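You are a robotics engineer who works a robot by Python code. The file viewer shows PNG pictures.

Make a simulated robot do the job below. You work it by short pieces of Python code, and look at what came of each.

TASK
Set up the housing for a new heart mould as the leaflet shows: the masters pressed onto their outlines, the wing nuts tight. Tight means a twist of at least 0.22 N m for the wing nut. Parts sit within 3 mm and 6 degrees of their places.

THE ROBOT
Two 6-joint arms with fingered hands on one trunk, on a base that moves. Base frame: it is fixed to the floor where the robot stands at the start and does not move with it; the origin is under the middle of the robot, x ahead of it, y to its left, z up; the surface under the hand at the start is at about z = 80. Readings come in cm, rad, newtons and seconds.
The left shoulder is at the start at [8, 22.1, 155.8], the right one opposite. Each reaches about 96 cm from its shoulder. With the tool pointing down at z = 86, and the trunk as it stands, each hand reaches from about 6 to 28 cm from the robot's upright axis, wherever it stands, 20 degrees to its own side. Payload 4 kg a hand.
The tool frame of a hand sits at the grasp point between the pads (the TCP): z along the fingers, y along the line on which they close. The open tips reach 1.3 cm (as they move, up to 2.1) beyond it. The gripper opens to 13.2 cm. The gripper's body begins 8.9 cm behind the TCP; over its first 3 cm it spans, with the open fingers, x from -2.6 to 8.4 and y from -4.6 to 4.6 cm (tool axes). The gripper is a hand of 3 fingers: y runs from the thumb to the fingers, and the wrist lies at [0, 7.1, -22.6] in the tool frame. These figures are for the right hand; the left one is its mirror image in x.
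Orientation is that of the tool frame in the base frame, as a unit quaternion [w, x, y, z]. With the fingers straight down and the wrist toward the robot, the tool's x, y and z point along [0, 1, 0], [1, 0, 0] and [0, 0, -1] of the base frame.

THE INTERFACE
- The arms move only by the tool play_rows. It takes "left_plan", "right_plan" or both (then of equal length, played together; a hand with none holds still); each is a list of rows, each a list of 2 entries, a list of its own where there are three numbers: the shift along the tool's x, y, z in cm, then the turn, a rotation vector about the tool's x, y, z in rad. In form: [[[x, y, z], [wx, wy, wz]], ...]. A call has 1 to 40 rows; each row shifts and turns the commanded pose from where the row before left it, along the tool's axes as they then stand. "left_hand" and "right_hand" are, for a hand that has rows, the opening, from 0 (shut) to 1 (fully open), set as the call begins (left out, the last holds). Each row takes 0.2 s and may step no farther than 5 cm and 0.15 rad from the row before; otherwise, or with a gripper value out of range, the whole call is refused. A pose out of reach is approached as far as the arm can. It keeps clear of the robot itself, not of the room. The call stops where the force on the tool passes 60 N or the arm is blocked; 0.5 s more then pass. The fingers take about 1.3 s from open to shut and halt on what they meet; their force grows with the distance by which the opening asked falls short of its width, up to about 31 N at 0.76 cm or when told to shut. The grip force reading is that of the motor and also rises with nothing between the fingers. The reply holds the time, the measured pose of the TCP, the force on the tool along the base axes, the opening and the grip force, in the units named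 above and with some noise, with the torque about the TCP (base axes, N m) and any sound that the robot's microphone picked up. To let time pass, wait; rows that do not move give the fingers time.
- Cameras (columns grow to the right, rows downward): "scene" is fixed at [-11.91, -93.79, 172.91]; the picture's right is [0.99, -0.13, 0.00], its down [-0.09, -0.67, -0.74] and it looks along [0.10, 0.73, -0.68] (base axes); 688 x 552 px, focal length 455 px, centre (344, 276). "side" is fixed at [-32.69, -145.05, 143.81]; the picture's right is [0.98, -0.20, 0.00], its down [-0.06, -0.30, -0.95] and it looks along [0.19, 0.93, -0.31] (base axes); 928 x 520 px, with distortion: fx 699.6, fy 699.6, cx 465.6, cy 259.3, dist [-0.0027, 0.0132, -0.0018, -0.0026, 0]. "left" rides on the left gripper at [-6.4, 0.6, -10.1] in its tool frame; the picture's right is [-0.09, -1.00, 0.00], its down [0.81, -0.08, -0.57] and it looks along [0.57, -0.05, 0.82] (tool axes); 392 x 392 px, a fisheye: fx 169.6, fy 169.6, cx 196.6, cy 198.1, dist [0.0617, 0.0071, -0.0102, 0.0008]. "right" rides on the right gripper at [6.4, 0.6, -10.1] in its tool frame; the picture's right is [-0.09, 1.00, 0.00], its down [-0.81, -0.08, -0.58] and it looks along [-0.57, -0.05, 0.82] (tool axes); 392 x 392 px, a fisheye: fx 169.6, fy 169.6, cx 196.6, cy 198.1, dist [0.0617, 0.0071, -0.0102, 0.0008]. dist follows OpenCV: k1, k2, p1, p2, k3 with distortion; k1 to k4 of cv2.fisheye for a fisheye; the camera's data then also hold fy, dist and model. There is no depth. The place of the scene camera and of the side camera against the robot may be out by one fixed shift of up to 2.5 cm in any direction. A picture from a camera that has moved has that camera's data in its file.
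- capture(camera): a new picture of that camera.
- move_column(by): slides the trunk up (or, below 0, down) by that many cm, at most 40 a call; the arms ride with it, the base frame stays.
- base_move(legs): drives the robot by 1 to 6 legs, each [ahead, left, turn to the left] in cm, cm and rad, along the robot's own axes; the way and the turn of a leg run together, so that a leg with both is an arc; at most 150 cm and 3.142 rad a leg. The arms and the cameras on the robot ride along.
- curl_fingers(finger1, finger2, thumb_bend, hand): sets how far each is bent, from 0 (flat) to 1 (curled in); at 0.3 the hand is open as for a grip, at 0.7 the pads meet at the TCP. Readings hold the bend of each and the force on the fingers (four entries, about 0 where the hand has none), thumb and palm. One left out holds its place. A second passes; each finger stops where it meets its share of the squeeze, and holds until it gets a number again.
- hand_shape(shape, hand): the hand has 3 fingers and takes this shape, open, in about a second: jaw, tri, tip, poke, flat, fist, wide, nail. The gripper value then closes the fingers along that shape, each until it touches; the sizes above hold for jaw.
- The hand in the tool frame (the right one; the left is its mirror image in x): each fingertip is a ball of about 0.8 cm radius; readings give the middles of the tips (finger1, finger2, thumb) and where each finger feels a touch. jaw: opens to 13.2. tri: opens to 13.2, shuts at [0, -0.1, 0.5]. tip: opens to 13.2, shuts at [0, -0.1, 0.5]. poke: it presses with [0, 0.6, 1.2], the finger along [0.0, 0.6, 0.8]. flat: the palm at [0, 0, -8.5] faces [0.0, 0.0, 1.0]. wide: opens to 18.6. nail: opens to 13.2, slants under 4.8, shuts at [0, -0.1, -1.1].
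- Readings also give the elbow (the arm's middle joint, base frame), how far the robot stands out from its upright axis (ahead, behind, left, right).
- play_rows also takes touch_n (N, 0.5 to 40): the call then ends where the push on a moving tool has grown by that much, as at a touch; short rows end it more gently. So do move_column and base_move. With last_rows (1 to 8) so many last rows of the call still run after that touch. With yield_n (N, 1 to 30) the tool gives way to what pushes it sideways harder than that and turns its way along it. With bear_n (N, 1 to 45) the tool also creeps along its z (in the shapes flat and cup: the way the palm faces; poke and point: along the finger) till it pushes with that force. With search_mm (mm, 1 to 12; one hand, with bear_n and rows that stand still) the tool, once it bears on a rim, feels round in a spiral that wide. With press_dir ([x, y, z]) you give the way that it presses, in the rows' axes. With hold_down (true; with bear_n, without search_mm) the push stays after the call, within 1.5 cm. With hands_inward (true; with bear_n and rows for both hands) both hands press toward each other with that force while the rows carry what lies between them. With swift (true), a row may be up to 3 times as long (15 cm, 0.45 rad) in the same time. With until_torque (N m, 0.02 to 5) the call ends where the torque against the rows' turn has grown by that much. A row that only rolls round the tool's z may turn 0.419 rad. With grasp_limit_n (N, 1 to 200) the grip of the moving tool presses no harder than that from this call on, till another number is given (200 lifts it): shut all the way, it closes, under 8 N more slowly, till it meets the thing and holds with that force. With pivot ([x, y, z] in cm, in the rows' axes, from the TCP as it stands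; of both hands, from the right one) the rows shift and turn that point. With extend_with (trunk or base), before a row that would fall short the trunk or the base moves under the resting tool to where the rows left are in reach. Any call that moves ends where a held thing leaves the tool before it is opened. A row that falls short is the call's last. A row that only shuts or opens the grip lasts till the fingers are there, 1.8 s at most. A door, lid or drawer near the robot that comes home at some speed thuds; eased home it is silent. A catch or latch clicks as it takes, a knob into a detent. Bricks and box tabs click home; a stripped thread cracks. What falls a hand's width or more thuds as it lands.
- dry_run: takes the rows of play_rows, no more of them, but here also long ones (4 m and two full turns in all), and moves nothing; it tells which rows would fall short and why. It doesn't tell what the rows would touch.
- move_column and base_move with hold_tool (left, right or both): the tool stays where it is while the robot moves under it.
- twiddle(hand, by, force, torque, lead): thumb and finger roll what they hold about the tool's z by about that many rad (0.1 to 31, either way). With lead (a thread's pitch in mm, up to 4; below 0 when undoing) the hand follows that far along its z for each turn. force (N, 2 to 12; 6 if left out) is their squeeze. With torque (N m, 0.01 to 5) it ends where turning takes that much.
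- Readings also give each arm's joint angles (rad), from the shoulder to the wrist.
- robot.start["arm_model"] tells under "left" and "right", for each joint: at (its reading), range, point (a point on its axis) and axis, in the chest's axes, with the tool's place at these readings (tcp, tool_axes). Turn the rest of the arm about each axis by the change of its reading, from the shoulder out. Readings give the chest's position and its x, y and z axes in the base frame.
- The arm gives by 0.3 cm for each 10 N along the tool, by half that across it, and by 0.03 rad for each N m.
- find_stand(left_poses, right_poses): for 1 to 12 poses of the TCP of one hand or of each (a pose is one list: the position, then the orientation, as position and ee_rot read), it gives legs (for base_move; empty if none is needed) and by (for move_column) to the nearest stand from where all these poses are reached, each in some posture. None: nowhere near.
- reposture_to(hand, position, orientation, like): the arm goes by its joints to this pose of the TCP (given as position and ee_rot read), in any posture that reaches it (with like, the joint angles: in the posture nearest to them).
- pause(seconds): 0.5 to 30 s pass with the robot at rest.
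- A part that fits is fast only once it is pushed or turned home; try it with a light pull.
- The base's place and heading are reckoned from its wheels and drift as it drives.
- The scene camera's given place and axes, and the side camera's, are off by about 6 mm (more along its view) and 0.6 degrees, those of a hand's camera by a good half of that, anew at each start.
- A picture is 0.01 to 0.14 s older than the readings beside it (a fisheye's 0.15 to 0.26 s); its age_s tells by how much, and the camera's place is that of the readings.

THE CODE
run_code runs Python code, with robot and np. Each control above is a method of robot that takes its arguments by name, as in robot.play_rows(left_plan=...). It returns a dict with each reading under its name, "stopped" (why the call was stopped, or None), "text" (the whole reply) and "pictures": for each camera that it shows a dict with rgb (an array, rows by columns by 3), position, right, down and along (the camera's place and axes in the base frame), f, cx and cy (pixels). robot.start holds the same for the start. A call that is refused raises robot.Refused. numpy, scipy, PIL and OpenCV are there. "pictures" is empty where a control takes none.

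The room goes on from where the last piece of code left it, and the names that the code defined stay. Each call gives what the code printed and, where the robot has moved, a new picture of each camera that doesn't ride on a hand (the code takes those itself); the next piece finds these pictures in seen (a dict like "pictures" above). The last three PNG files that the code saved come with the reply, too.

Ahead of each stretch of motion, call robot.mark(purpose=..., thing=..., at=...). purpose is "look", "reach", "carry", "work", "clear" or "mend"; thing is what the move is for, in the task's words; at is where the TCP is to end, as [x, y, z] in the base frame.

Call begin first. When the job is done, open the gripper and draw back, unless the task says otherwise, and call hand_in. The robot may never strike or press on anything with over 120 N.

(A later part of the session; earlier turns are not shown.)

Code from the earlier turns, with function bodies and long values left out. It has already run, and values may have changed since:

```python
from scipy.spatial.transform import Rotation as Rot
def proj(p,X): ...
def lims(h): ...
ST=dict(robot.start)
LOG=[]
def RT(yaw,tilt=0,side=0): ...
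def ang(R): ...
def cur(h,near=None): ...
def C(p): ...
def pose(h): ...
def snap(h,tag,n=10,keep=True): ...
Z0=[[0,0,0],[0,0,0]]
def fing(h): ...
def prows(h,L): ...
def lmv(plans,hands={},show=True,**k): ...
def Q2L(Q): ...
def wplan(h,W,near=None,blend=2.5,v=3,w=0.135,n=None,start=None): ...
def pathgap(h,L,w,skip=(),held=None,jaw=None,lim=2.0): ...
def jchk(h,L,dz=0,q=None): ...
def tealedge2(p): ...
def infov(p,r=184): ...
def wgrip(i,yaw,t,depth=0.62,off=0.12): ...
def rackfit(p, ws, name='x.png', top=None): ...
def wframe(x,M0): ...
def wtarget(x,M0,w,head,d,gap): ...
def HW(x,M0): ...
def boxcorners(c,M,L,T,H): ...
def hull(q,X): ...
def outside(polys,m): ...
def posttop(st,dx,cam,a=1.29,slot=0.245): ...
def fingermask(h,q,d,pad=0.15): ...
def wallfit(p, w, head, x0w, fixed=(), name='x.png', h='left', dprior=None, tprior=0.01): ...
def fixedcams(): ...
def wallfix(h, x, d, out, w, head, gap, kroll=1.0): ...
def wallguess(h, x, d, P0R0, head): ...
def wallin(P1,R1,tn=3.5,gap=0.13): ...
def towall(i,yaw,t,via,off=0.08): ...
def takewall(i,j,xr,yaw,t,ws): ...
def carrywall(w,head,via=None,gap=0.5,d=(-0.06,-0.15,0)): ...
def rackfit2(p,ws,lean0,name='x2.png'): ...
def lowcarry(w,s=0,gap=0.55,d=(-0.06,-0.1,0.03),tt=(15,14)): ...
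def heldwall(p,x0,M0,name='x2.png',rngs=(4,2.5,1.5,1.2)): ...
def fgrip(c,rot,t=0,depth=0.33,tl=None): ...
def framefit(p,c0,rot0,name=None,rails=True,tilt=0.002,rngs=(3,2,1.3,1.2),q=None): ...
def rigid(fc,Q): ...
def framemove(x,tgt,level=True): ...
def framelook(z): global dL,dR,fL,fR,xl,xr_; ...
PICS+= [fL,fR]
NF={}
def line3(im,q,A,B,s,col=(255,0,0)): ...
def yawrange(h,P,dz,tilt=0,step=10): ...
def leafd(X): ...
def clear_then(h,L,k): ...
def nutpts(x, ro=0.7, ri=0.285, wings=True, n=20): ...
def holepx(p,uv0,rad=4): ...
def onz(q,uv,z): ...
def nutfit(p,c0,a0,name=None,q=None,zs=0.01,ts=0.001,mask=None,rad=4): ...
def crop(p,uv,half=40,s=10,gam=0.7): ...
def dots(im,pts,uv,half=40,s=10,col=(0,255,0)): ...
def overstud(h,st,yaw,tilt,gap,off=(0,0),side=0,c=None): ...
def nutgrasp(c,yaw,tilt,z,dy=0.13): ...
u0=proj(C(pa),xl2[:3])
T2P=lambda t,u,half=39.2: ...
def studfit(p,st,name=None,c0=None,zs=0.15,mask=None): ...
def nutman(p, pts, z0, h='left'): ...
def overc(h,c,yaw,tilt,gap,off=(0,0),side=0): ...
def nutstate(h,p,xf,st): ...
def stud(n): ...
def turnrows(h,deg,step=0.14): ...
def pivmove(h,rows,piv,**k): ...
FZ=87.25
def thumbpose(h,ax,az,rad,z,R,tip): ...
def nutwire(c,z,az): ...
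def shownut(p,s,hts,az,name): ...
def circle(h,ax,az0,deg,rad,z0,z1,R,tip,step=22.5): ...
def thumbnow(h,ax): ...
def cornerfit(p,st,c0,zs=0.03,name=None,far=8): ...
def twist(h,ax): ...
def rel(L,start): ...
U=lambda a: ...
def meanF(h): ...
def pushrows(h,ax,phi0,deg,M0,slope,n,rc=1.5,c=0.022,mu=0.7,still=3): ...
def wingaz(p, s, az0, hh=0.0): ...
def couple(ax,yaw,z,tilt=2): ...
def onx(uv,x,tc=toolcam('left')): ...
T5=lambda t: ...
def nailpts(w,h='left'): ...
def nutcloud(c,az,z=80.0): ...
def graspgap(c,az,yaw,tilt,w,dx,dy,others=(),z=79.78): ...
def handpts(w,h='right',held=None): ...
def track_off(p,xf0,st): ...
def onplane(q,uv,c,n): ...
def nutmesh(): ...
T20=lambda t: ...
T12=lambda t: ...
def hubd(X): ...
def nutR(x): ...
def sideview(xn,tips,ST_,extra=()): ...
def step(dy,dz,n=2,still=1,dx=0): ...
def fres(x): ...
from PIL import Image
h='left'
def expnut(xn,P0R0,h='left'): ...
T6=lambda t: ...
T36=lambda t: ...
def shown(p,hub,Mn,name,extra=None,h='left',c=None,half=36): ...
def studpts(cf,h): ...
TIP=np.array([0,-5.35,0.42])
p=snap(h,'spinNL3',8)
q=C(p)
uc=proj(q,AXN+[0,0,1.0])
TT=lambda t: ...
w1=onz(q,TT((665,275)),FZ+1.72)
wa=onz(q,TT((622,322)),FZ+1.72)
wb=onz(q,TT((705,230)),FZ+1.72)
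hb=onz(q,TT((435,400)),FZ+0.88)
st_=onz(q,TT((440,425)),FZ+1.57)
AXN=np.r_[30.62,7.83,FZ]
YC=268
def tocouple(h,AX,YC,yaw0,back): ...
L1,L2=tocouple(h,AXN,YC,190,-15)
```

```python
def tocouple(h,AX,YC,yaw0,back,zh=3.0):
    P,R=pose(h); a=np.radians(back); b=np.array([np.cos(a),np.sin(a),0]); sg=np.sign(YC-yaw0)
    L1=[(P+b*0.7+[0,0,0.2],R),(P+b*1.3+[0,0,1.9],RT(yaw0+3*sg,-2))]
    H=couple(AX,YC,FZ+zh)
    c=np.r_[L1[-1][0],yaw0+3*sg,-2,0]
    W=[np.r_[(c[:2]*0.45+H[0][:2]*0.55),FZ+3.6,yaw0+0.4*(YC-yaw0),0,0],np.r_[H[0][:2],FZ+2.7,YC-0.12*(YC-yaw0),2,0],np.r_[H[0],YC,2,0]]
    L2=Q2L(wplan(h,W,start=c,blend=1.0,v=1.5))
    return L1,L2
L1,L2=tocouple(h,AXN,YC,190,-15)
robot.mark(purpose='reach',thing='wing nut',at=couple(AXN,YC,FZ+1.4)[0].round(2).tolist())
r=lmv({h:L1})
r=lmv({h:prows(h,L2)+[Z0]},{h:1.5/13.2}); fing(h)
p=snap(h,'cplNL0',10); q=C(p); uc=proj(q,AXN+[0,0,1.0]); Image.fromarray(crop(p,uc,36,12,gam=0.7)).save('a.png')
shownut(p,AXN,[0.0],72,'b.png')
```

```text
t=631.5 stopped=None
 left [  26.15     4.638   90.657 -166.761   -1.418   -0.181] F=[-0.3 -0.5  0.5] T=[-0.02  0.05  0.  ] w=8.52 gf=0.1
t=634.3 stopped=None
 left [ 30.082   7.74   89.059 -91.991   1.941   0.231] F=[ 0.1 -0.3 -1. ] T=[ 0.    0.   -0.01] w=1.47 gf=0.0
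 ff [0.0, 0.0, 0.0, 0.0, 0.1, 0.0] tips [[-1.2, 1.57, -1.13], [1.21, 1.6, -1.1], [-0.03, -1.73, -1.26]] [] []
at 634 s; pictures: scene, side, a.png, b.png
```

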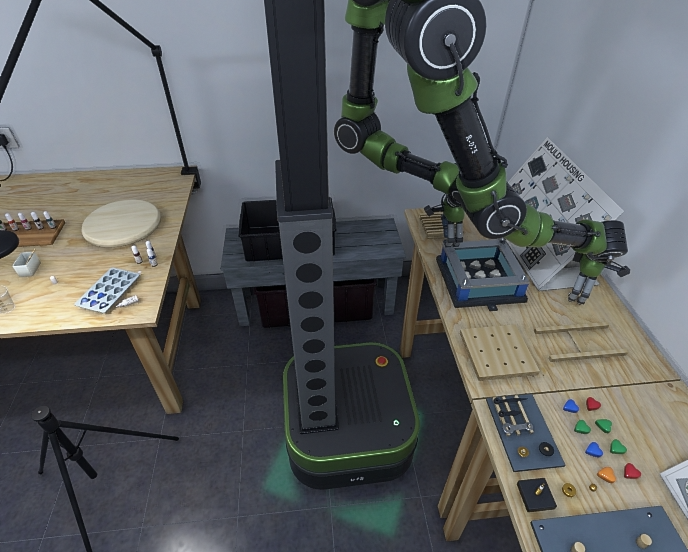

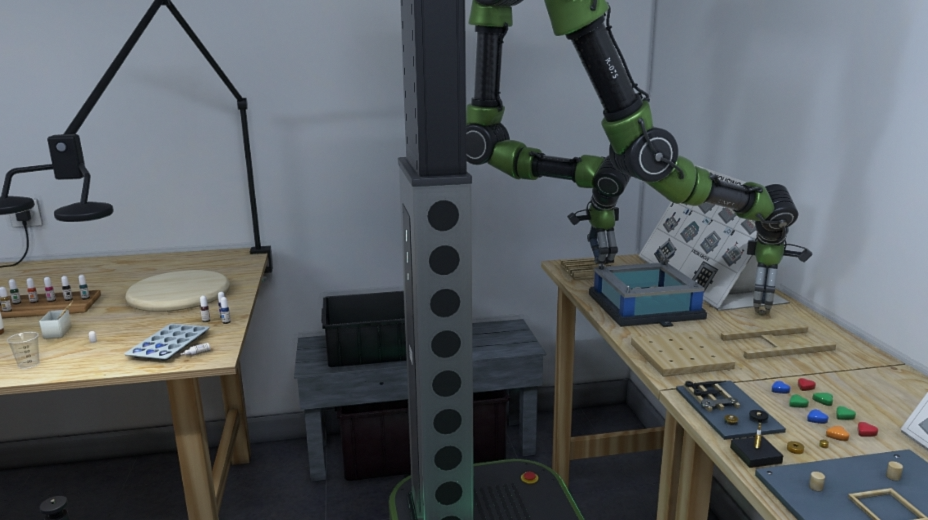

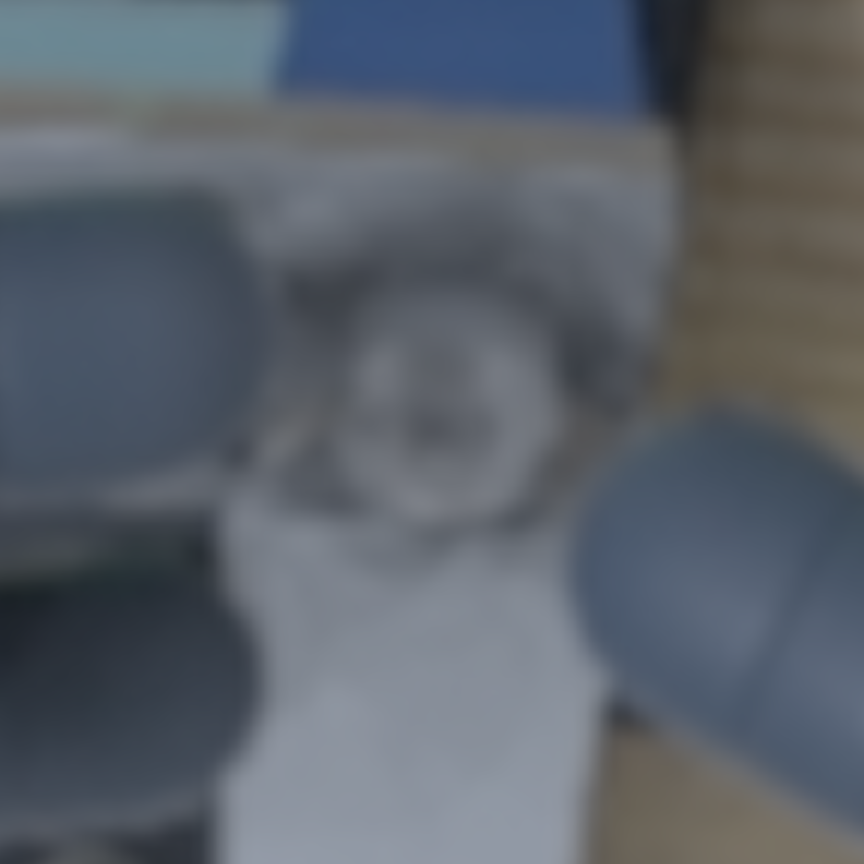

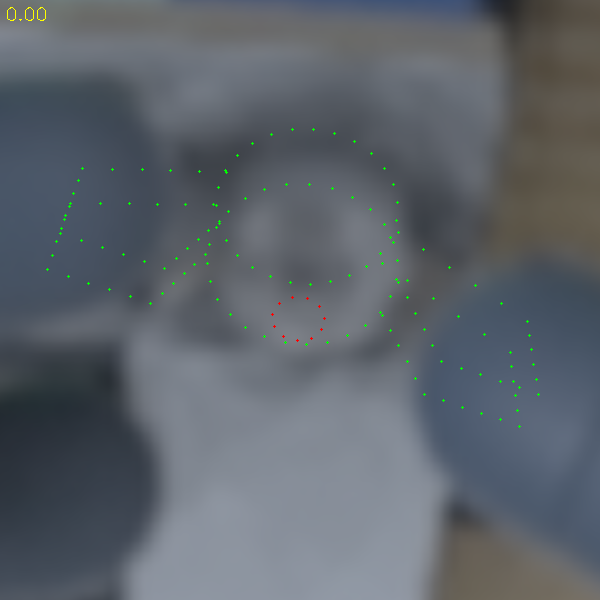

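```python
cf=cornerfit(p,'NL',AXN,zs=0.003); print(cf)
TT=lambda t:uc+np.array(t,float)/12-36
print('hub',onz(q,TT((448,408)),FZ+0.88),'stud',onz(q,TT((445,487)),FZ+1.57))
AX2=np.r_[30.68,7.88,FZ]
L=[couple(AX2,YC,FZ+z) for z in (2.6,2.2,1.8,1.4)]
r=lmv({h:L},touch_n=5); fing(h); twist(h,AX2)
print(thumbnow(h,AX2))
```

```text
fit [30.635  7.875 87.25 ] n [45] med px 0.19 in 0.98
[30.635  7.875 87.25 ]
hub [30.512  7.92  88.13 ] stud [30.633  7.932 88.82 ]
t=635.6 stopped=None
 left [ 30.094   7.783  87.502 -92.003   1.885  -0.178] F=[-1.2  0.8  0.4] T=[ 0.02 -0.04  0.02] w=1.47 gf=0.2
 ff [0.1, 0.1, 0.0, 0.0, 1.6, 0.0] tips [[-1.2, 1.57, -1.13], [1.21, 1.6, -1.1], [-0.03, -1.73, -1.26]] ['left_touch: [-, -, [0.73, -1.5, -1.16]]'] []
twist by wrist 0.014 | touch 2 r=1.43 az=82 z=88.61 twist by F 0.019 |F|=1.5 []
(np.float64(108.20919357645424), np.float64(1.7613452216693644), np.float64(88.70451799708732))
at 636 s; pictures: scene, side
```

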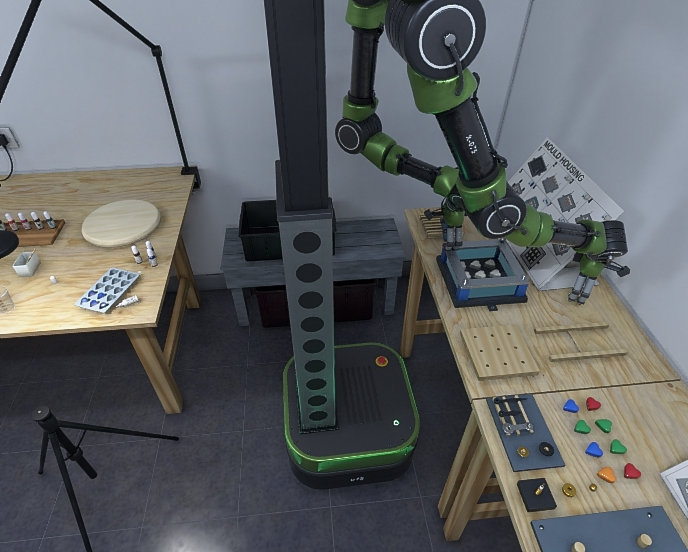

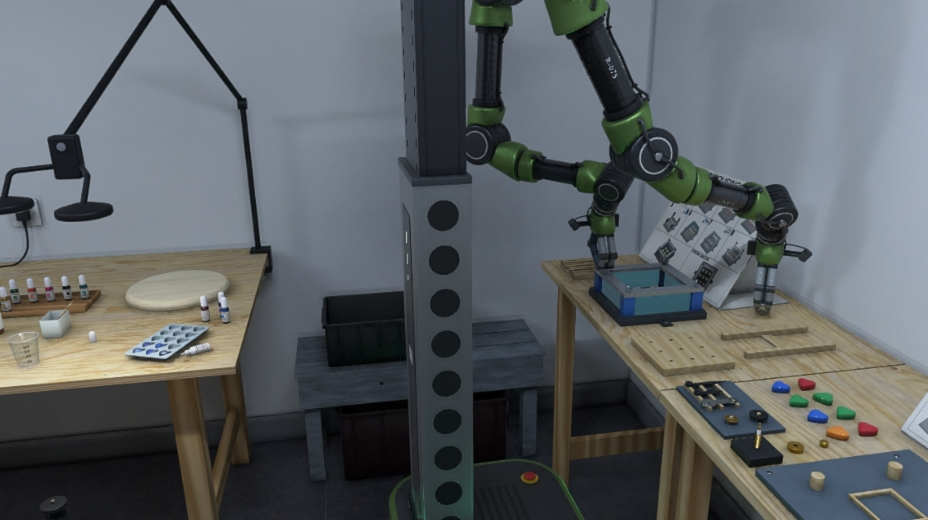

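```python
robot.mark(purpose='work',thing='wing nut',at=couple(AX2,195,FZ+1.4)[0].round(2).tolist())
rows,ax=turnrows(h,76,0.11)
r=pivmove(h,rows+[Z0]*2,[0.58,-0.05,-1.13],until_torque=0.34); twist(h,AX2)
p=snap(h,'cplNL1',8); q=C(p); uc=proj(q,AXN+[0,0,1.0]); Image.fromarray(crop(p,uc,36,12,gam=0.7)).save('a.png')
```

```text
t=640.0 stopped=None
 left [  30.435    8.413   87.479 -167.307    1.438    0.01 ] F=[ 0.4  1.9 -0.2] T=[-0.06 -0.01  0.33] w=1.53 gf=0.0
 ff [0.1, 8.6, 0.1, 0.1, 10.9, 0.1] tips [[-1.2, 1.57, -1.13], [1.18, 1.57, -1.04], [-0.03, -1.73, -1.26]] ['left_touch: [-, [0.65, 1.54, -1.08], [0.6, -1.68, -1.31]]'] []
twist by wrist 0.323 | touch 1 r=1.64 az=195 z=88.60 twist by F -0.028 | touch 2 r=1.59 az=12 z=88.75 twist by F 0.028 |F|=2.0 ['left_mean force: [-0.06, 2.3, -0.18]', 'right_mean force: [0.07, -0.19, 0.01]']
at 640 s; pictures: scene, side, a.png
```

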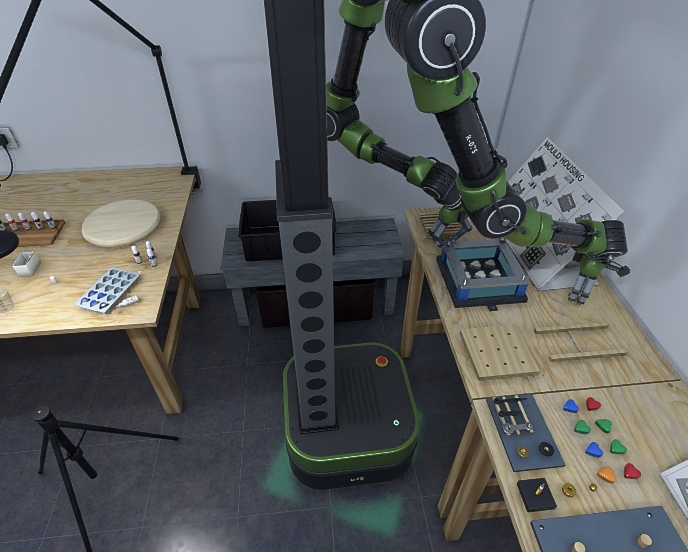

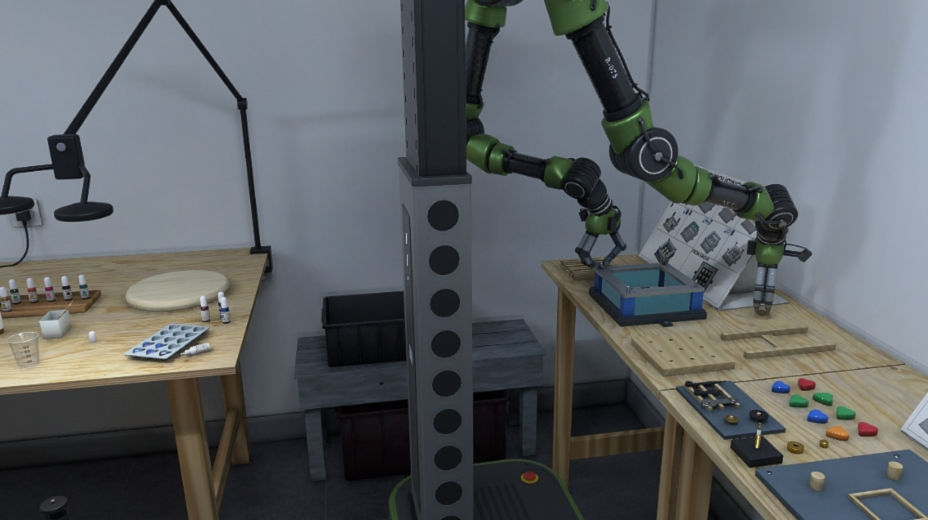

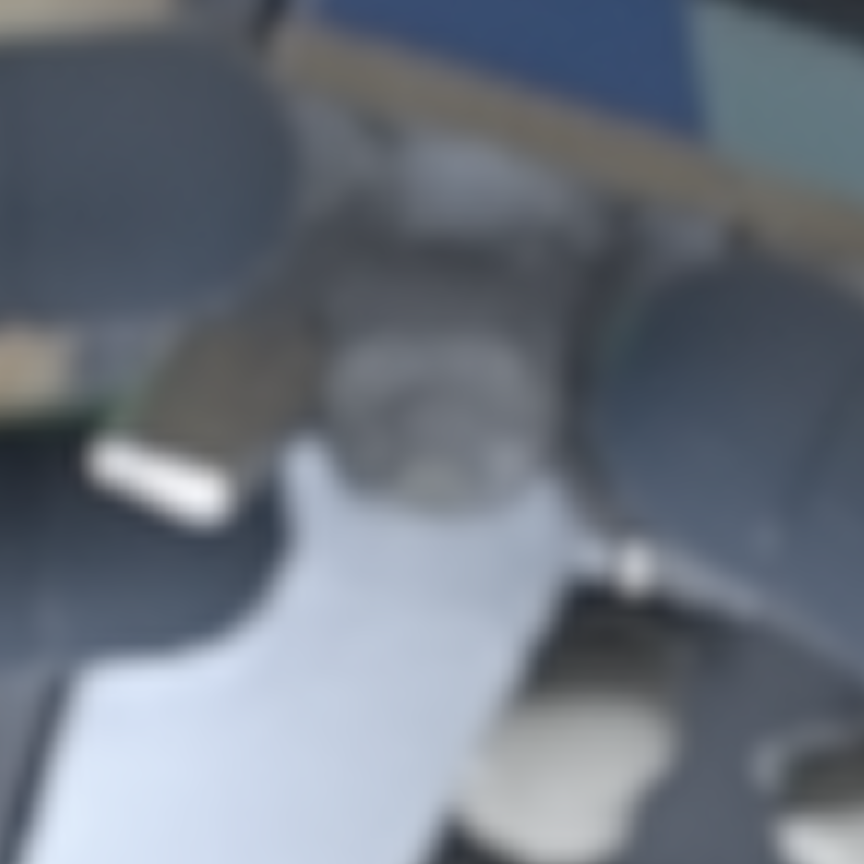

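```python
for l in LOG:
    if (495<l['t']<520 or 571<l['t']<586):
        tc_=[x for x in l['text'].split('\n') if x.startswith('left_touch')]
        print(round(l['t'],1),l['left_position'],np.round(ang(Rot.from_quat(np.roll(l['left_ee_rot'],-1)).as_matrix()),1),l['left_shape'],l['left_width'],l['left_finger forces'][:2],l['left_finger forces'][4],l['left_contact_force'],l['left_fingertips'],tc_)
print(NF['L3'])
```

```text
495.1 [48.17, 25.52, 81.65] [75.2  6.1 -0. ] jaw 0.39 [2.7, 2.3] 5.7 [-0.8, -0.9, 2.0] [[-1.25, 1.14, 0.51], [1.23, 0.88, 0.54], [0.03, -1.18, 0.41]] ['left_touch: [[-1.24, 0.56, 0.52], [1.04, 0.29, 0.5], [-0.17, -0.49, 0.69]]']
496.2 [48.22, 25.56, 83.11] [75.  6. -0.] jaw 0.0 [0.0, 0.1] 0.0 [-0.5, -1.1, 0.3] [[-1.23, 0.54, 0.52], [1.21, 0.51, 0.44], [0.03, -0.58, 0.42]] []
497.2 [48.17, 25.76, 83.83] [76.1  1.5 -0.2] jaw 0.0 [0.1, 0.1] 0.0 [-0.1, -0.5, 0.6] [[-1.18, 0.43, 0.48], [1.22, 0.29, 0.54], [0.08, -0.46, 0.36]] []
498.1 [48.15, 25.76, 83.85] [76.2  1.5 -0. ] nail 13.14 [0.0, 0.0] 0.0 [0.5, 0.2, 0.6] [[-1.13, 6.55, 0.8], [1.22, 6.93, 0.69], [0.05, -7.1, 0.53]] []
500.9 [48.54, 26.31, 80.66] [77.9  1.4 -0.1] nail 2.41 [0.0, 0.0] 0.1 [0.8, 0.3, -0.1] [[-1.26, 2.03, -1.05], [1.17, 1.98, -1.05], [-0.04, -2.05, -1.23]] []
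502.3 [48.44, 26.25, 80.17] [77.9  1.4  0. ] nail 2.41 [0.1, 0.1] 0.1 [0.2, 0.3, 0.1] [[-1.26, 2.03, -1.05], [1.17, 1.98, -1.05], [-0.04, -2.05, -1.23]] []
505.5 [48.5, 26.19, 80.06] [77.9  1.3 -0.1] nail 0.41 [1.7, 2.1] 4.8 [0.0, -1.3, 2.7] [[-1.18, 1.02, -1.1], [1.21, 0.98, -1.07], [0.03, -1.02, -1.31]] ['left_touch: [[-1.15, 0.26, -1.08], [1.05, 0.39, -1.01], [-0.03, -0.53, -0.87]]']
506.6 [48.5, 26.21, 80.07] [78.1  3.9 -0.2] nail 1.54 [0.0, 0.1] 0.0 [0.2, 0.2, 0.1] [[-1.22, 1.51, -1.09], [1.19, 1.67, -1.1], [-0.07, -1.61, -1.17]] []
508.8 [48.5, 26.36, 79.91] [77.9  4.3 -0.1] nail 1.54 [0.1, 0.1] 5.3 [-1.6, 0.6, 5.5] [[-1.22, 1.51, -1.09], [1.19, 1.67, -1.1], [-0.07, -1.61, -1.17]] ['left_touch: [-, -, [0.11, -1.34, -0.19]]']
511.1 [48.59, 26.39, 79.67] [78.1  4.4 -0.1] nail 0.63 [2.4, 3.3] 6.3 [0.2, -0.8, 2.9] [[-1.23, 1.08, -1.12], [1.24, 1.1, -1.15], [0.04, -1.11, -1.27]] ['left_touch: [[-1.1, 0.36, -1.14], [1.01, 0.51, -1.13], [0.06, -0.54, -1.13]]']
512.3 [48.39, 26.29, 83.08] [78.2  4.4 -0.1] nail 0.56 [1.8, 2.9] 4.2 [0.6, 0.5, 0.1] [[-1.23, 1.08, -1.12], [1.24, 1.1, -1.15], [0.04, -1.11, -1.27]] ['left_touch: [[-1.05, 0.43, -1.11], [0.93, 0.52, -1.22], [0.03, -0.51, -1.01]]']
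515.1 [46.54, 7.8, 89.8] [146.    4.4  -0. ] nail 0.54 [1.9, 2.9] 3.9 [-0.2, 0.1, -0.4] [[-1.23, 1.08, -1.12], [1.16, 1.0, -1.15], [0.02, -1.14, -1.2]] ['left_touch: [[-1.11, 0.37, -1.08], [0.97, 0.46, -1.03], [0.12, -0.54, -0.85]]']
516.4 [47.23, 7.15, 89.05] [146.   -4.8   0.1] nail 0.48 [2.2, 3.0] 4.2 [-0.4, 0.2, 0.4] [[-1.23, 1.08, -1.12], [1.16, 1.0, -1.15], [0.02, -1.14, -1.2]] ['left_touch: [[-0.98, 0.46, -0.87], [0.97, 0.51, -0.98], [0.12, -0.55, -0.89]]']
518.1 [47.34, 7.16, 88.65] [146.   -4.8   0.1] nail 0.48 [2.3, 2.9] 4.3 [-0.1, 0.7, 0.4] [[-1.23, 1.08, -1.12], [1.16, 1.0, -1.15], [0.02, -1.14, -1.2]] ['left_touch: [[-0.98, 0.45, -0.77], [0.99, 0.44, -0.9], [0.15, -0.5, -0.9]]']
519.7 [47.3, 7.3, 88.09] [146.   -4.8   0.1] nail 0.47 [2.2, 3.0] 4.2 [-0.2, 0.4, 0.0] [[-1.23, 1.08, -1.12], [1.16, 1.0, -1.15], [0.02, -1.14, -1.2]] ['left_touch: [[-1.0, 0.34, -0.69], [0.94, 0.45, -0.83], [0.08, -0.51, -0.87]]']
576.7 [30.79, 16.61, 83.05] [-100.2    4.1    0. ] nail 1.89 [0.0, 0.1] 0.0 [0.7, 0.4, -0.5] [[-1.15, 1.64, -1.14], [1.25, 1.67, -1.06], [0.03, -1.84, -1.2]] []
578.4 [30.94, 16.41, 80.59] [-98.3   4.   -0.1] nail 1.89 [0.0, 0.1] 0.1 [-0.6, -0.4, 0.0] [[-1.15, 1.64, -1.14], [1.25, 1.67, -1.06], [0.03, -1.84, -1.2]] []
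580.4 [30.97, 15.92, 79.95] [-98.3   3.9   0.1] nail 1.85 [0.0, 0.0] 4.0 [-0.6, 0.1, 3.3] [[-1.15, 1.64, -1.14], [1.25, 1.67, -1.06], [0.03, -1.84, -1.2]] ['left_touch: [-, -, [0.03, -1.64, -0.18]]']
583.0 [30.95, 16.05, 79.86] [-98.4   4.    0.1] nail 0.57 [4.1, 2.4] 7.5 [0.0, 0.1, 3.9] [[-1.24, 1.15, -1.04], [1.15, 1.06, -1.09], [-0.03, -1.04, -1.32]] ['left_touch: [[-1.08, 0.56, -1.1], [1.19, 0.35, -1.23], [-0.11, -0.49, -1.04]]']
584.2 [30.77, 16.06, 82.98] [-98.4   4.    0.1] nail 0.57 [3.3, 1.9] 4.4 [-0.1, -0.6, -0.2] [[-1.24, 1.15, -1.04], [1.15, 1.06, -1.09], [-0.03, -1.04, -1.32]] ['left_touch: [[-1.07, 0.61, -1.04], [1.08, 0.46, -1.07], [-0.11, -0.38, -1.0]]']
[35.946 16.663 80.771  1.76   1.41   0.894]
at 640 s; pictures: none, as the robot has not moved
```

```python
for l in LOG:
    if (480<l['t']<496):
        tc_=[x for x in l['text'].split('\n') if x.startswith('left_touch')]
        print(round(l['t'],1),l['left_position'],np.round(ang(Rot.from_quat(np.roll(l['left_ee_rot'],-1)).as_matrix()),1),l['left_shape'],l['left_width'],l['left_finger forces'][:2],l['left_finger forces'][4],l['left_contact_force'],l['left_fingertips'],tc_,l['stopped'])
# all table/surface touches at the very tip, any shape
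import collections
for l in LOG:
    for hh in ('left','right'):
        tc_=[x for x in l.get('text','').split('\n') if x.startswith(hh+'_touch')]
        if not tc_: continue
        T=eval(tc_[0].split(':',1)[1].replace('-,','None,').replace('-]','None]'))
        for k,t in enumerate(T):
            if t is not None:
                d=np.array(t)-np.array(l[hh+'_fingertips'][k])
                if d[2]>0.62: print(round(l['t'],1),hh,l[hh+'_shape'],k,'w',l[hh+'_width'],'d',d.round(2),'f',l[hh+'_finger forces'][[0,1,4][k]],'z',l[hh+'_position'][2])
```

```text
481.1 [38.75, 7.76, 89.57] [88.4  1.1  0.1] jaw 2.53 [7.9, 8.0] 13.6 [0.3, 2.6, -2.1] [[-1.14, 1.64, 0.43], [1.2, 1.67, 0.5], [0.01, -2.18, 0.35]] ['left_touch: [[-1.09, 1.24, 0.44], [1.22, 1.19, 0.44], [0.0, -1.58, 0.33]]'] None
484.0 [38.59, 7.88, 87.35] [88.4  1.1  0.1] jaw 2.57 [8.3, 8.0] 15.7 [-0.8, 0.4, -0.1] [[-1.18, 1.71, 0.38], [1.2, 1.67, 0.5], [-0.03, -2.31, 0.31]] ['left_touch: [[-1.24, 1.06, 0.39], [1.23, 1.11, 0.55], [0.02, -1.71, 0.27]]'] stopped in row 12 (left hand): the force on the tool changed by as much as was asked; the commanded pose now lies on the row's line, as far along as the tool got
486.1 [38.64, 7.78, 89.48] [88.4  1.1  0.1] jaw 4.06 [0.1, 0.0] 0.0 [-0.1, -0.3, -0.8] [[-1.2, 2.9, 0.64], [1.17, 2.99, 0.47], [-0.1, -2.99, 0.41]] [] None
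490.1 [48.34, 25.46, 84.45] [75.8  6.2 -0.3] jaw 2.33 [0.1, 0.0] 0.0 [1.0, 0.1, 0.2] [[-1.16, 2.03, 0.58], [1.2, 2.01, 0.64], [0.02, -2.09, 0.43]] [] None
493.0 [48.29, 25.63, 81.81] [75.2  6.1 -0.1] jaw 2.33 [0.0, 0.0] 1.6 [0.2, -0.3, 1.9] [[-1.16, 2.03, 0.58], [1.2, 2.01, 0.64], [0.02, -2.09, 0.43]] ['left_touch: [-, -, [0.12, -2.31, 1.57]]'] stopped in row 8 (left hand): the force on the tool changed by as much as was asked; the commanded pose now lies on the row's line, as far along as the tool got
495.1 [48.17, 25.52, 81.65] [75.2  6.1 -0. ] jaw 0.39 [2.7, 2.3] 5.7 [-0.8, -0.9, 2.0] [[-1.25, 1.14, 0.51], [1.23, 0.88, 0.54], [0.03, -1.18, 0.41]] ['left_touch: [[-1.24, 0.56, 0.52], [1.04, 0.29, 0.5], [-0.17, -0.49, 0.69]]'] None
48.7 right nail 2 w 3.53 d [ 0.15 -0.04  1.04] f 2.2 z 81.53
80.1 right nail 2 w 3.44 d [-0.41  0.04  1.05] f 0.9 z 81.52
98.7 right nail 2 w 2.38 d [0.02 0.49 0.74] f 11.7 z 81.32
138.2 right nail 2 w 3.42 d [-0.13 -0.01  1.13] f 2.2 z 81.52
151.2 right nail 1 w 2.07 d [ 0.53 -0.54  0.7 ] f 1.1 z 83.12
153.2 right nail 1 w 2.07 d [ 0.51 -0.56  0.66] f 1.2 z 82.63
156.2 right nail 1 w 2.07 d [ 0.45 -0.49  0.74] f 2.1 z 81.86
157.3 right nail 2 w 2.17 d [0.33 0.4  0.79] f 14.9 z 81.73
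161.8 right nail 2 w 3.35 d [-0.17  0.26  1.12] f 1.1 z 81.41
177.0 left nail 1 w 2.13 d [-0.5  -0.45  0.63] f 3.0 z 81.6
178.1 left nail 0 w 2.28 d [-0.13  0.01  0.7 ] f 12.1 z 81.44
210.5 right nail 2 w 3.32 d [0.19 0.   1.15] f 1.4 z 81.39
249.1 right nail 2 w 2.39 d [0.33 0.32 0.78] f 13.6 z 81.41
255.3 right nail 2 w 3.33 d [0.06 0.03 1.11] f 2.1 z 81.42
272.1 right nail 2 w 2.36 d [0.43 0.58 0.83] f 11.7 z 81.36
308.0 right nail 2 w 3.37 d [0.49 0.14 1.11] f 1.2 z 82.16
308.8 right nail 2 w 3.36 d [0.47 0.12 1.18] f 2.5 z 82.25
325.2 right nail 1 w 1.86 d [ 0.38 -0.48  0.72] f 0.3 z 82.04
326.5 right nail 0 w 1.79 d [-0.54 -0.53  0.7 ] f 0.4 z 82.1
326.5 right nail 1 w 1.79 d [ 0.36 -0.47  0.76] f 1.6 z 82.1
327.7 right nail 0 w 1.85 d [-0.44 -0.44  0.71] f 2.7 z 82.0
327.7 right nail 2 w 1.85 d [-0.07  0.35  0.72] f 6.7 z 82.0
493.0 left jaw 2 w 2.33 d [ 0.1  -0.22  1.14] f 1.6 z 81.81
508.8 left nail 2 w 1.54 d [0.18 0.27 0.98] f 5.3 z 79.91
580.4 left nail 2 w 1.85 d [0.   0.2  1.02] f 4.0 z 79.95
588.4 left nail 0 w 0.0 d [-0.05 -0.57  0.75] f 2.4 z 89.45
588.4 left nail 1 w 0.0 d [-0.19 -0.65  0.63] f 2.9 z 89.45
588.4 left nail 2 w 0.0 d [-0.33  0.37  0.85] f 7.4 z 89.45
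589.5 left nail 0 w 0.0 d [-0.07 -0.49  0.73] f 1.6 z 89.57
589.5 left nail 2 w 0.0 d [-0.45  0.27  0.92] f 5.9 z 89.57
590.6 left nail 2 w 0.0 d [-0.35  0.32  0.82] f 3.8 z 89.35
at 640 s; pictures: none, as the robot has not moved
```

```python
c3=NF['L3'][:3].copy(); YG=190.8
pp=[x for x in PICS if x['tag']=='spinNL1'][-1]
x3=nutfit(pp,np.r_[c3[:2],80.88],100.8,'a.png')
print(graspgap(c3,100.8,YG,3.5,1.6,0,0.15))
P,R=pose(h); y0=cur(h,190)[3]
Hh=nutgrasp(c3,YG,3.5,83.0,0.15)
B=couple(AX2,y0+7,FZ+1.4); B2=couple(AX2,y0+9,FZ+3.5)
W=[np.r_[B2[0],y0+9,2,0],np.r_[Hh[0][0]-1,Hh[0][1]-0.5,89.6,YG+2,3,0],np.r_[Hh[0][:2],85.5,YG,3.5,0],np.r_[Hh[0],YG,3.5,0]]
L=[B]+Q2L(wplan(h,W,start=np.r_[B[0],y0+7,2,0],blend=2.0,v=2.2))
for l in L: print(l[0].round(2),ang(l[1]).round(1))
print(pathgap(h,L[2:],1.6))
SR=np.r_[stud('NR'),FZ+1.57]; AXR=np.r_[stud('NR'),FZ]
L2=[nutgrasp(c3,YG,3.5,79.6,0.15),nutgrasp(c3,YG,3.5,90,0.15),overc(h,SR,190,5.8,1),overc(h,SR,190,5.8,-1),overc(h,SR,150,5.8,-1)]+circle(h,AXR,0,360,1.9,FZ+1.5,FZ+1.4,RT(190,-3),TIP,step=90)+[couple(AXR,y,FZ+1.4) for y in(190,215,240,200,150)]
print(robot.dry_run(left_plan=prows(h,L+L2))['text'][:500])
```

```text
hole [35.774 16.711 80.88 ] fit [35.781 16.725 80.881 98.614  0.     0.   ]
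{'rack': np.float64(2.315046070917582), 'fL': np.float64(4.376445759729247), 'pNL': np.float64(4.478293095610059), 'plate': np.float64(4.340020379905267), 'foot': np.float64(3.428021342366738), 'wL': np.float64(5.58296013601103), 'nut': np.float64(0.31933499140629285)}
[30.41  8.42 87.52] [-160.3    2.     0. ]
[30.4   8.42 88.6 ] [-159.3    2.    -0. ]
[31.12  9.62 89.61] [-159.7    2.2    0. ]
[32.23 11.48 89.61] [-161.8    2.4    0. ]
[33.35 13.34 89.61] [-163.9    2.6    0. ]
[34.47 15.18 89.54] [-166.1    2.9    0. ]
[35.41 16.35 88.11] [-167.9    3.2    0. ]
[35.89 16.6  86.02] [-168.9    3.4    0. ]
[36.06 16.68 84.08] [-169.2    3.5    0. ]
[36.06 16.68 83.  ] [-169.2    3.5    0. ]
{'rodNL': 0.8}
every row is in reach
left fingertips at the last pose, as now bent (base frame): [[29.6, -6.4, 88.7], [28.5, -8.5, 88.7], [31.8, -9.1, 88.6]]
at 640 s; pictures: scene, side, a.png
```

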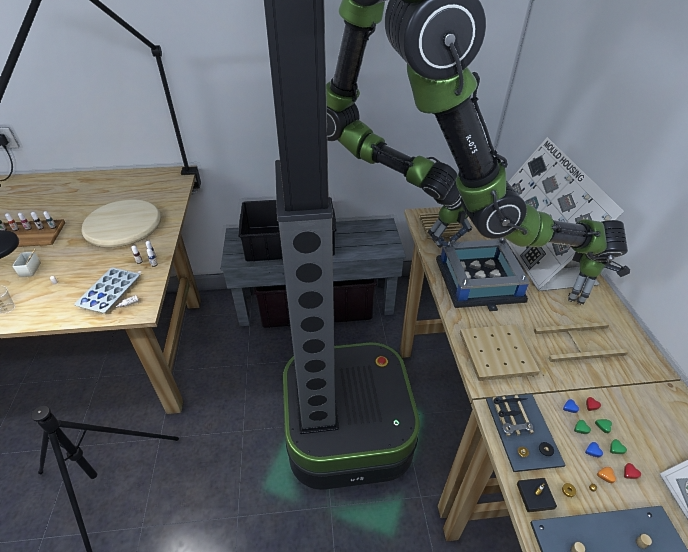

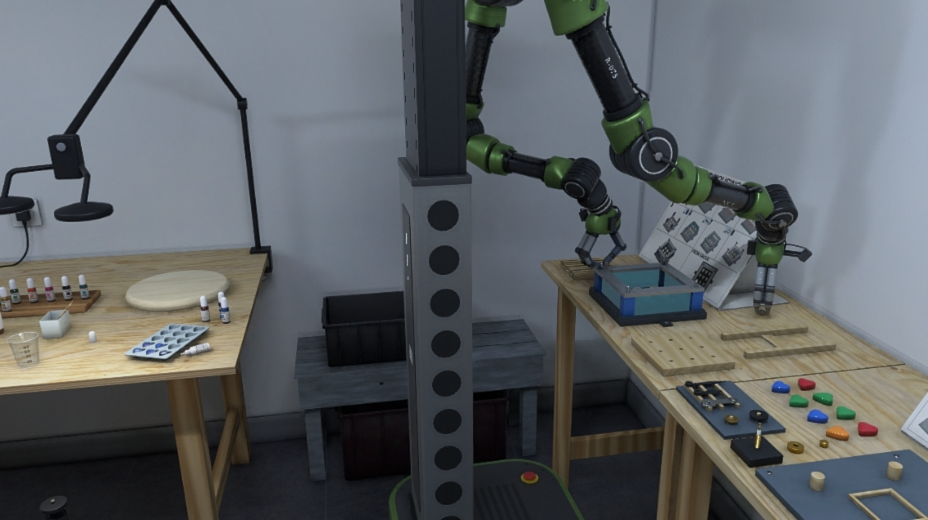

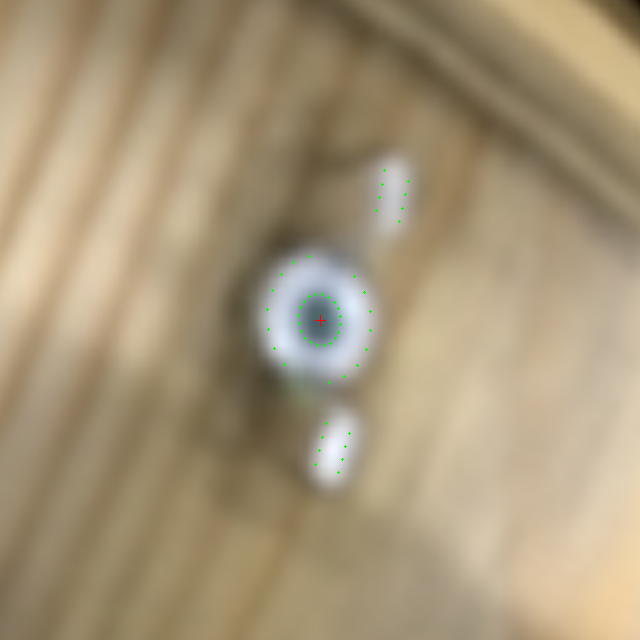

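```python
c3=np.array([35.87,16.69,80.88]); YG=189.7
Hh=nutgrasp(c3,YG,3.5,82.6,0.15)
B=couple(AX2,y0+7,FZ+1.45); B1=couple(AX2,y0+9,FZ+3.0); B2=couple(AX2,y0+9,FZ+3.9)
W=[np.r_[B2[0],y0+9,2,0],np.r_[Hh[0][0]-1,Hh[0][1]-0.8,89.6,YG+2,3,0],np.r_[Hh[0][:2],85.5,YG,3.5,0],np.r_[Hh[0],YG,3.5,0]]
L=[B,B1]+Q2L(wplan(h,W,start=np.r_[B1[0],y0+9,2,0],blend=2.0,v=2.2))
for l in L[:4]: print(l[0].round(2))
robot.mark(purpose='clear',thing='wing nut',at=B1[0].round(2).tolist())
robot.mark(purpose='reach',thing='wing nut',at=[round(Hh[0][0],2),round(Hh[0][1],2),79.7])
r=lmv({h:prows(h,L)+[Z0]}); fing(h)
p=snap(h,'hovL3',10)
x3=nutfit(p,c3,99.7,'a.png')
```

```text
[30.41  8.42 87.57]
[30.39  8.41 89.12]
[30.61  8.77 89.9 ]
[31.58 10.35 89.91]
t=642.7 stopped=None
 left [  36.125   16.619   82.649 -170.544    3.501   -0.01 ] F=[ 0.   0.1 -0.3] T=[-0.02  0.02  0.  ] w=1.49 gf=0.1
 ff [0.0, 0.1, 0.0, 0.1, 0.0, 0.0] tips [[-1.2, 1.57, -1.13], [1.22, 1.63, -1.02], [0.01, -1.67, -1.12]] [] []
hole [35.865 16.87  80.88 ] fit [35.874 16.858 80.879 99.728  0.     0.   ]
at 643 s; pictures: scene, side, a.png
```

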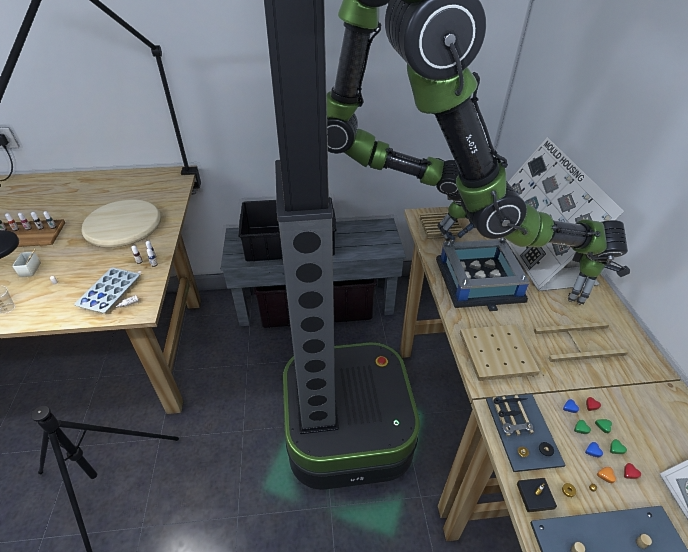

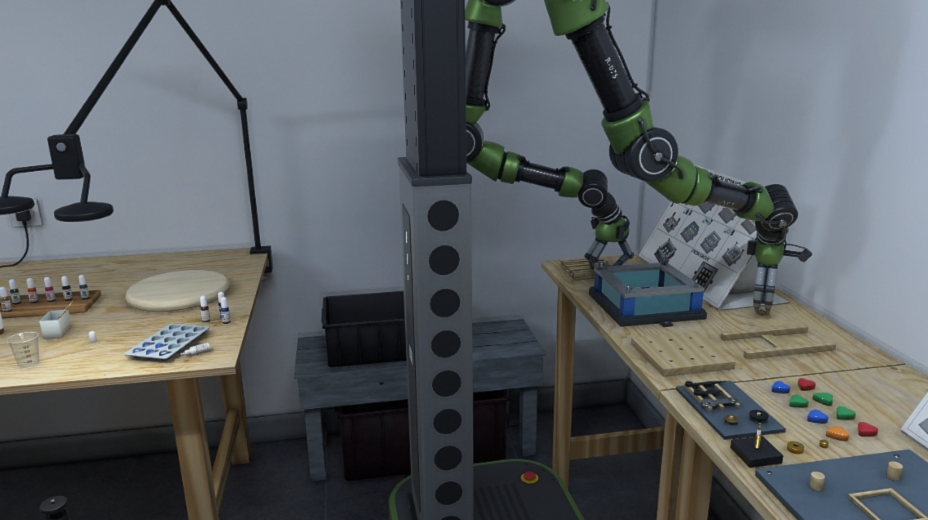

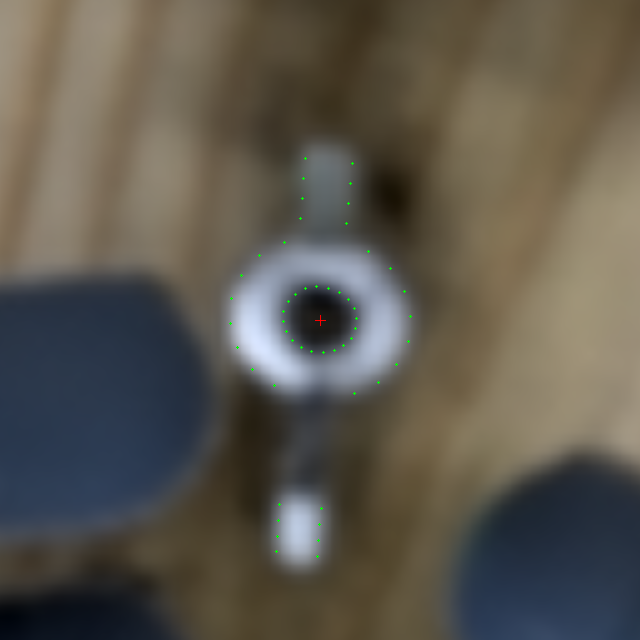

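```python
c3=x3[:3].copy(); YG=x3[3]+90
L=[nutgrasp(c3,YG,3.5,z,0.22) for z in (81.9,81.2,80.55)]
r=lmv({h:prows(h,L)+[Z0]},touch_n=4); fing(h)
p=snap(h,'atL3',10); P,R=pose(h)
x3b=nutfit(p,c3,99.7,'a.png'); print('nut in tool',R.T@(x3b[:3]-P))
Image.fromarray(crop(p,u0,36,12,gam=0.6)).save('b.png')
```

```text
t=644.0 stopped=None
 left [  36.001   16.9     80.484 -170.536    3.706   -0.03 ] F=[-0.2 -0.2  0.7] T=[0.02 0.03 0.  ] w=1.49 gf=0.0
 ff [0.1, 0.1, 0.0, 0.0, 0.1, 0.0] tips [[-1.2, 1.57, -1.13], [1.22, 1.63, -1.02], [0.01, -1.67, -1.12]] [] []
hole [35.926 16.815 80.879] fit [ 35.926  16.805  80.878 100.53    0.      0.   ]
nut in tool [ 0.081  0.115 -0.388]
at 644 s; pictures: scene, side, a.png, b.png
```

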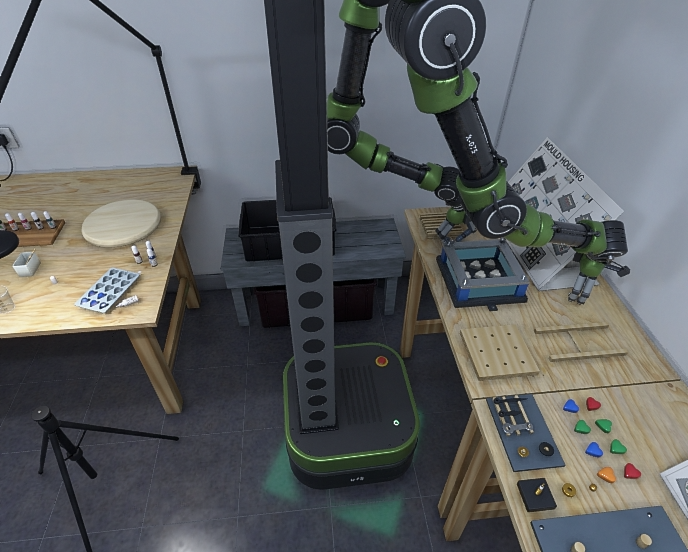

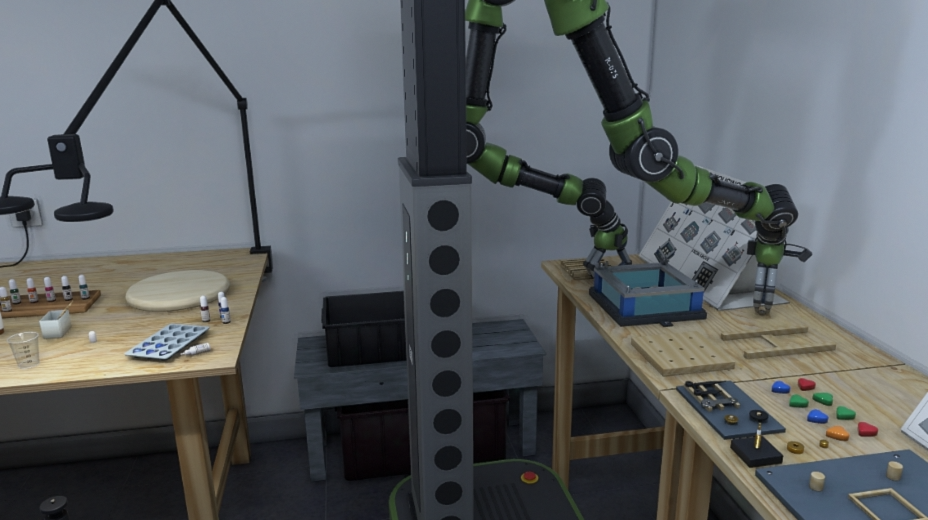

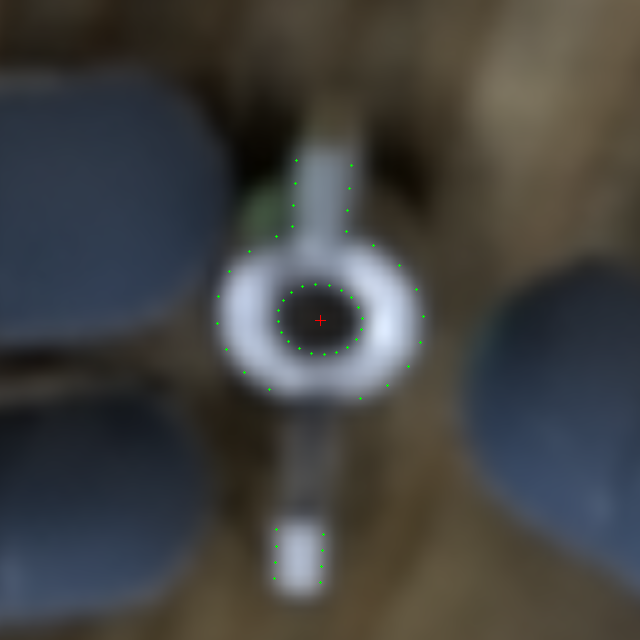

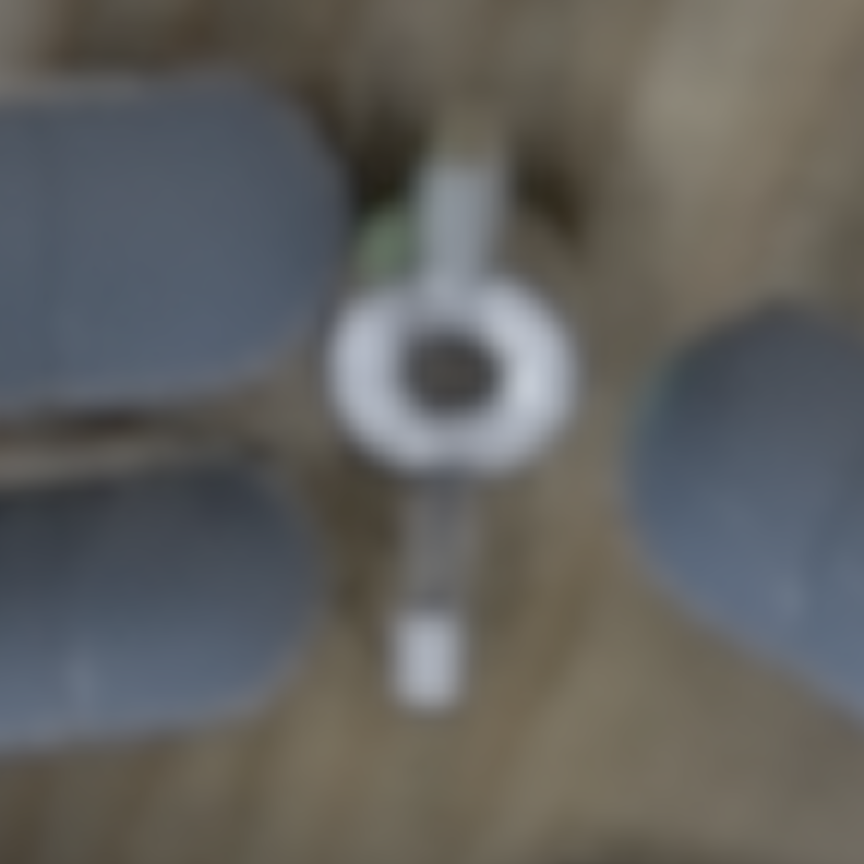

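```python
P,R=pose(h); DN=R.T@[0,0,-1.]; YH=R.T@np.r_[(R[:,1][:2]/np.linalg.norm(R[:,1][:2])),0]
rows=[[(YH*(-0.1)+[0.07,0,0]+DN*0.25).tolist(),[0,0,0]]]+[Z0]*5
r=lmv({h:rows},{h:1.05/13.2},bear_n=6,press_dir=DN.tolist()); fing(h); print(meanF(h))
p=snap(h,'standL3',10); P,R=pose(h)
x3b=nutfit(p,x3b[:3],100,'a.png'); print('nut in tool',R.T@(x3b[:3]-P)); print('ball z',(np.array(ST['left_fingertips'])@R.T+P)[:,2])
Image.fromarray(crop(p,u0,36,12,gam=0.6)).save('b.png')
```

```text
t=645.8 stopped=None
 left [  36.203   16.884   79.77  -170.602    3.48    -0.113] F=[-0.9 -0.1  7.5] T=[ 0.04 -0.09  0.  ] w=1.06 gf=0.1
 ff [0.0, 0.0, 0.0, 0.0, 7.8, 0.0] tips [[-1.22, 1.36, -1.06], [1.25, 1.28, -1.06], [0.04, -1.34, -1.31]] ['left_touch: [-, -, [0.03, -1.14, -0.33]]'] []
[0.37 0.11 4.96]
hole [35.959 16.807 80.878] fit [35.971 16.792 80.877 98.728  0.     0.   ]
nut in tool [ 0.051  0.312 -1.091]
ball z [80.913 80.903 80.996]
at 646 s; pictures: scene, side, a.png, b.png
```

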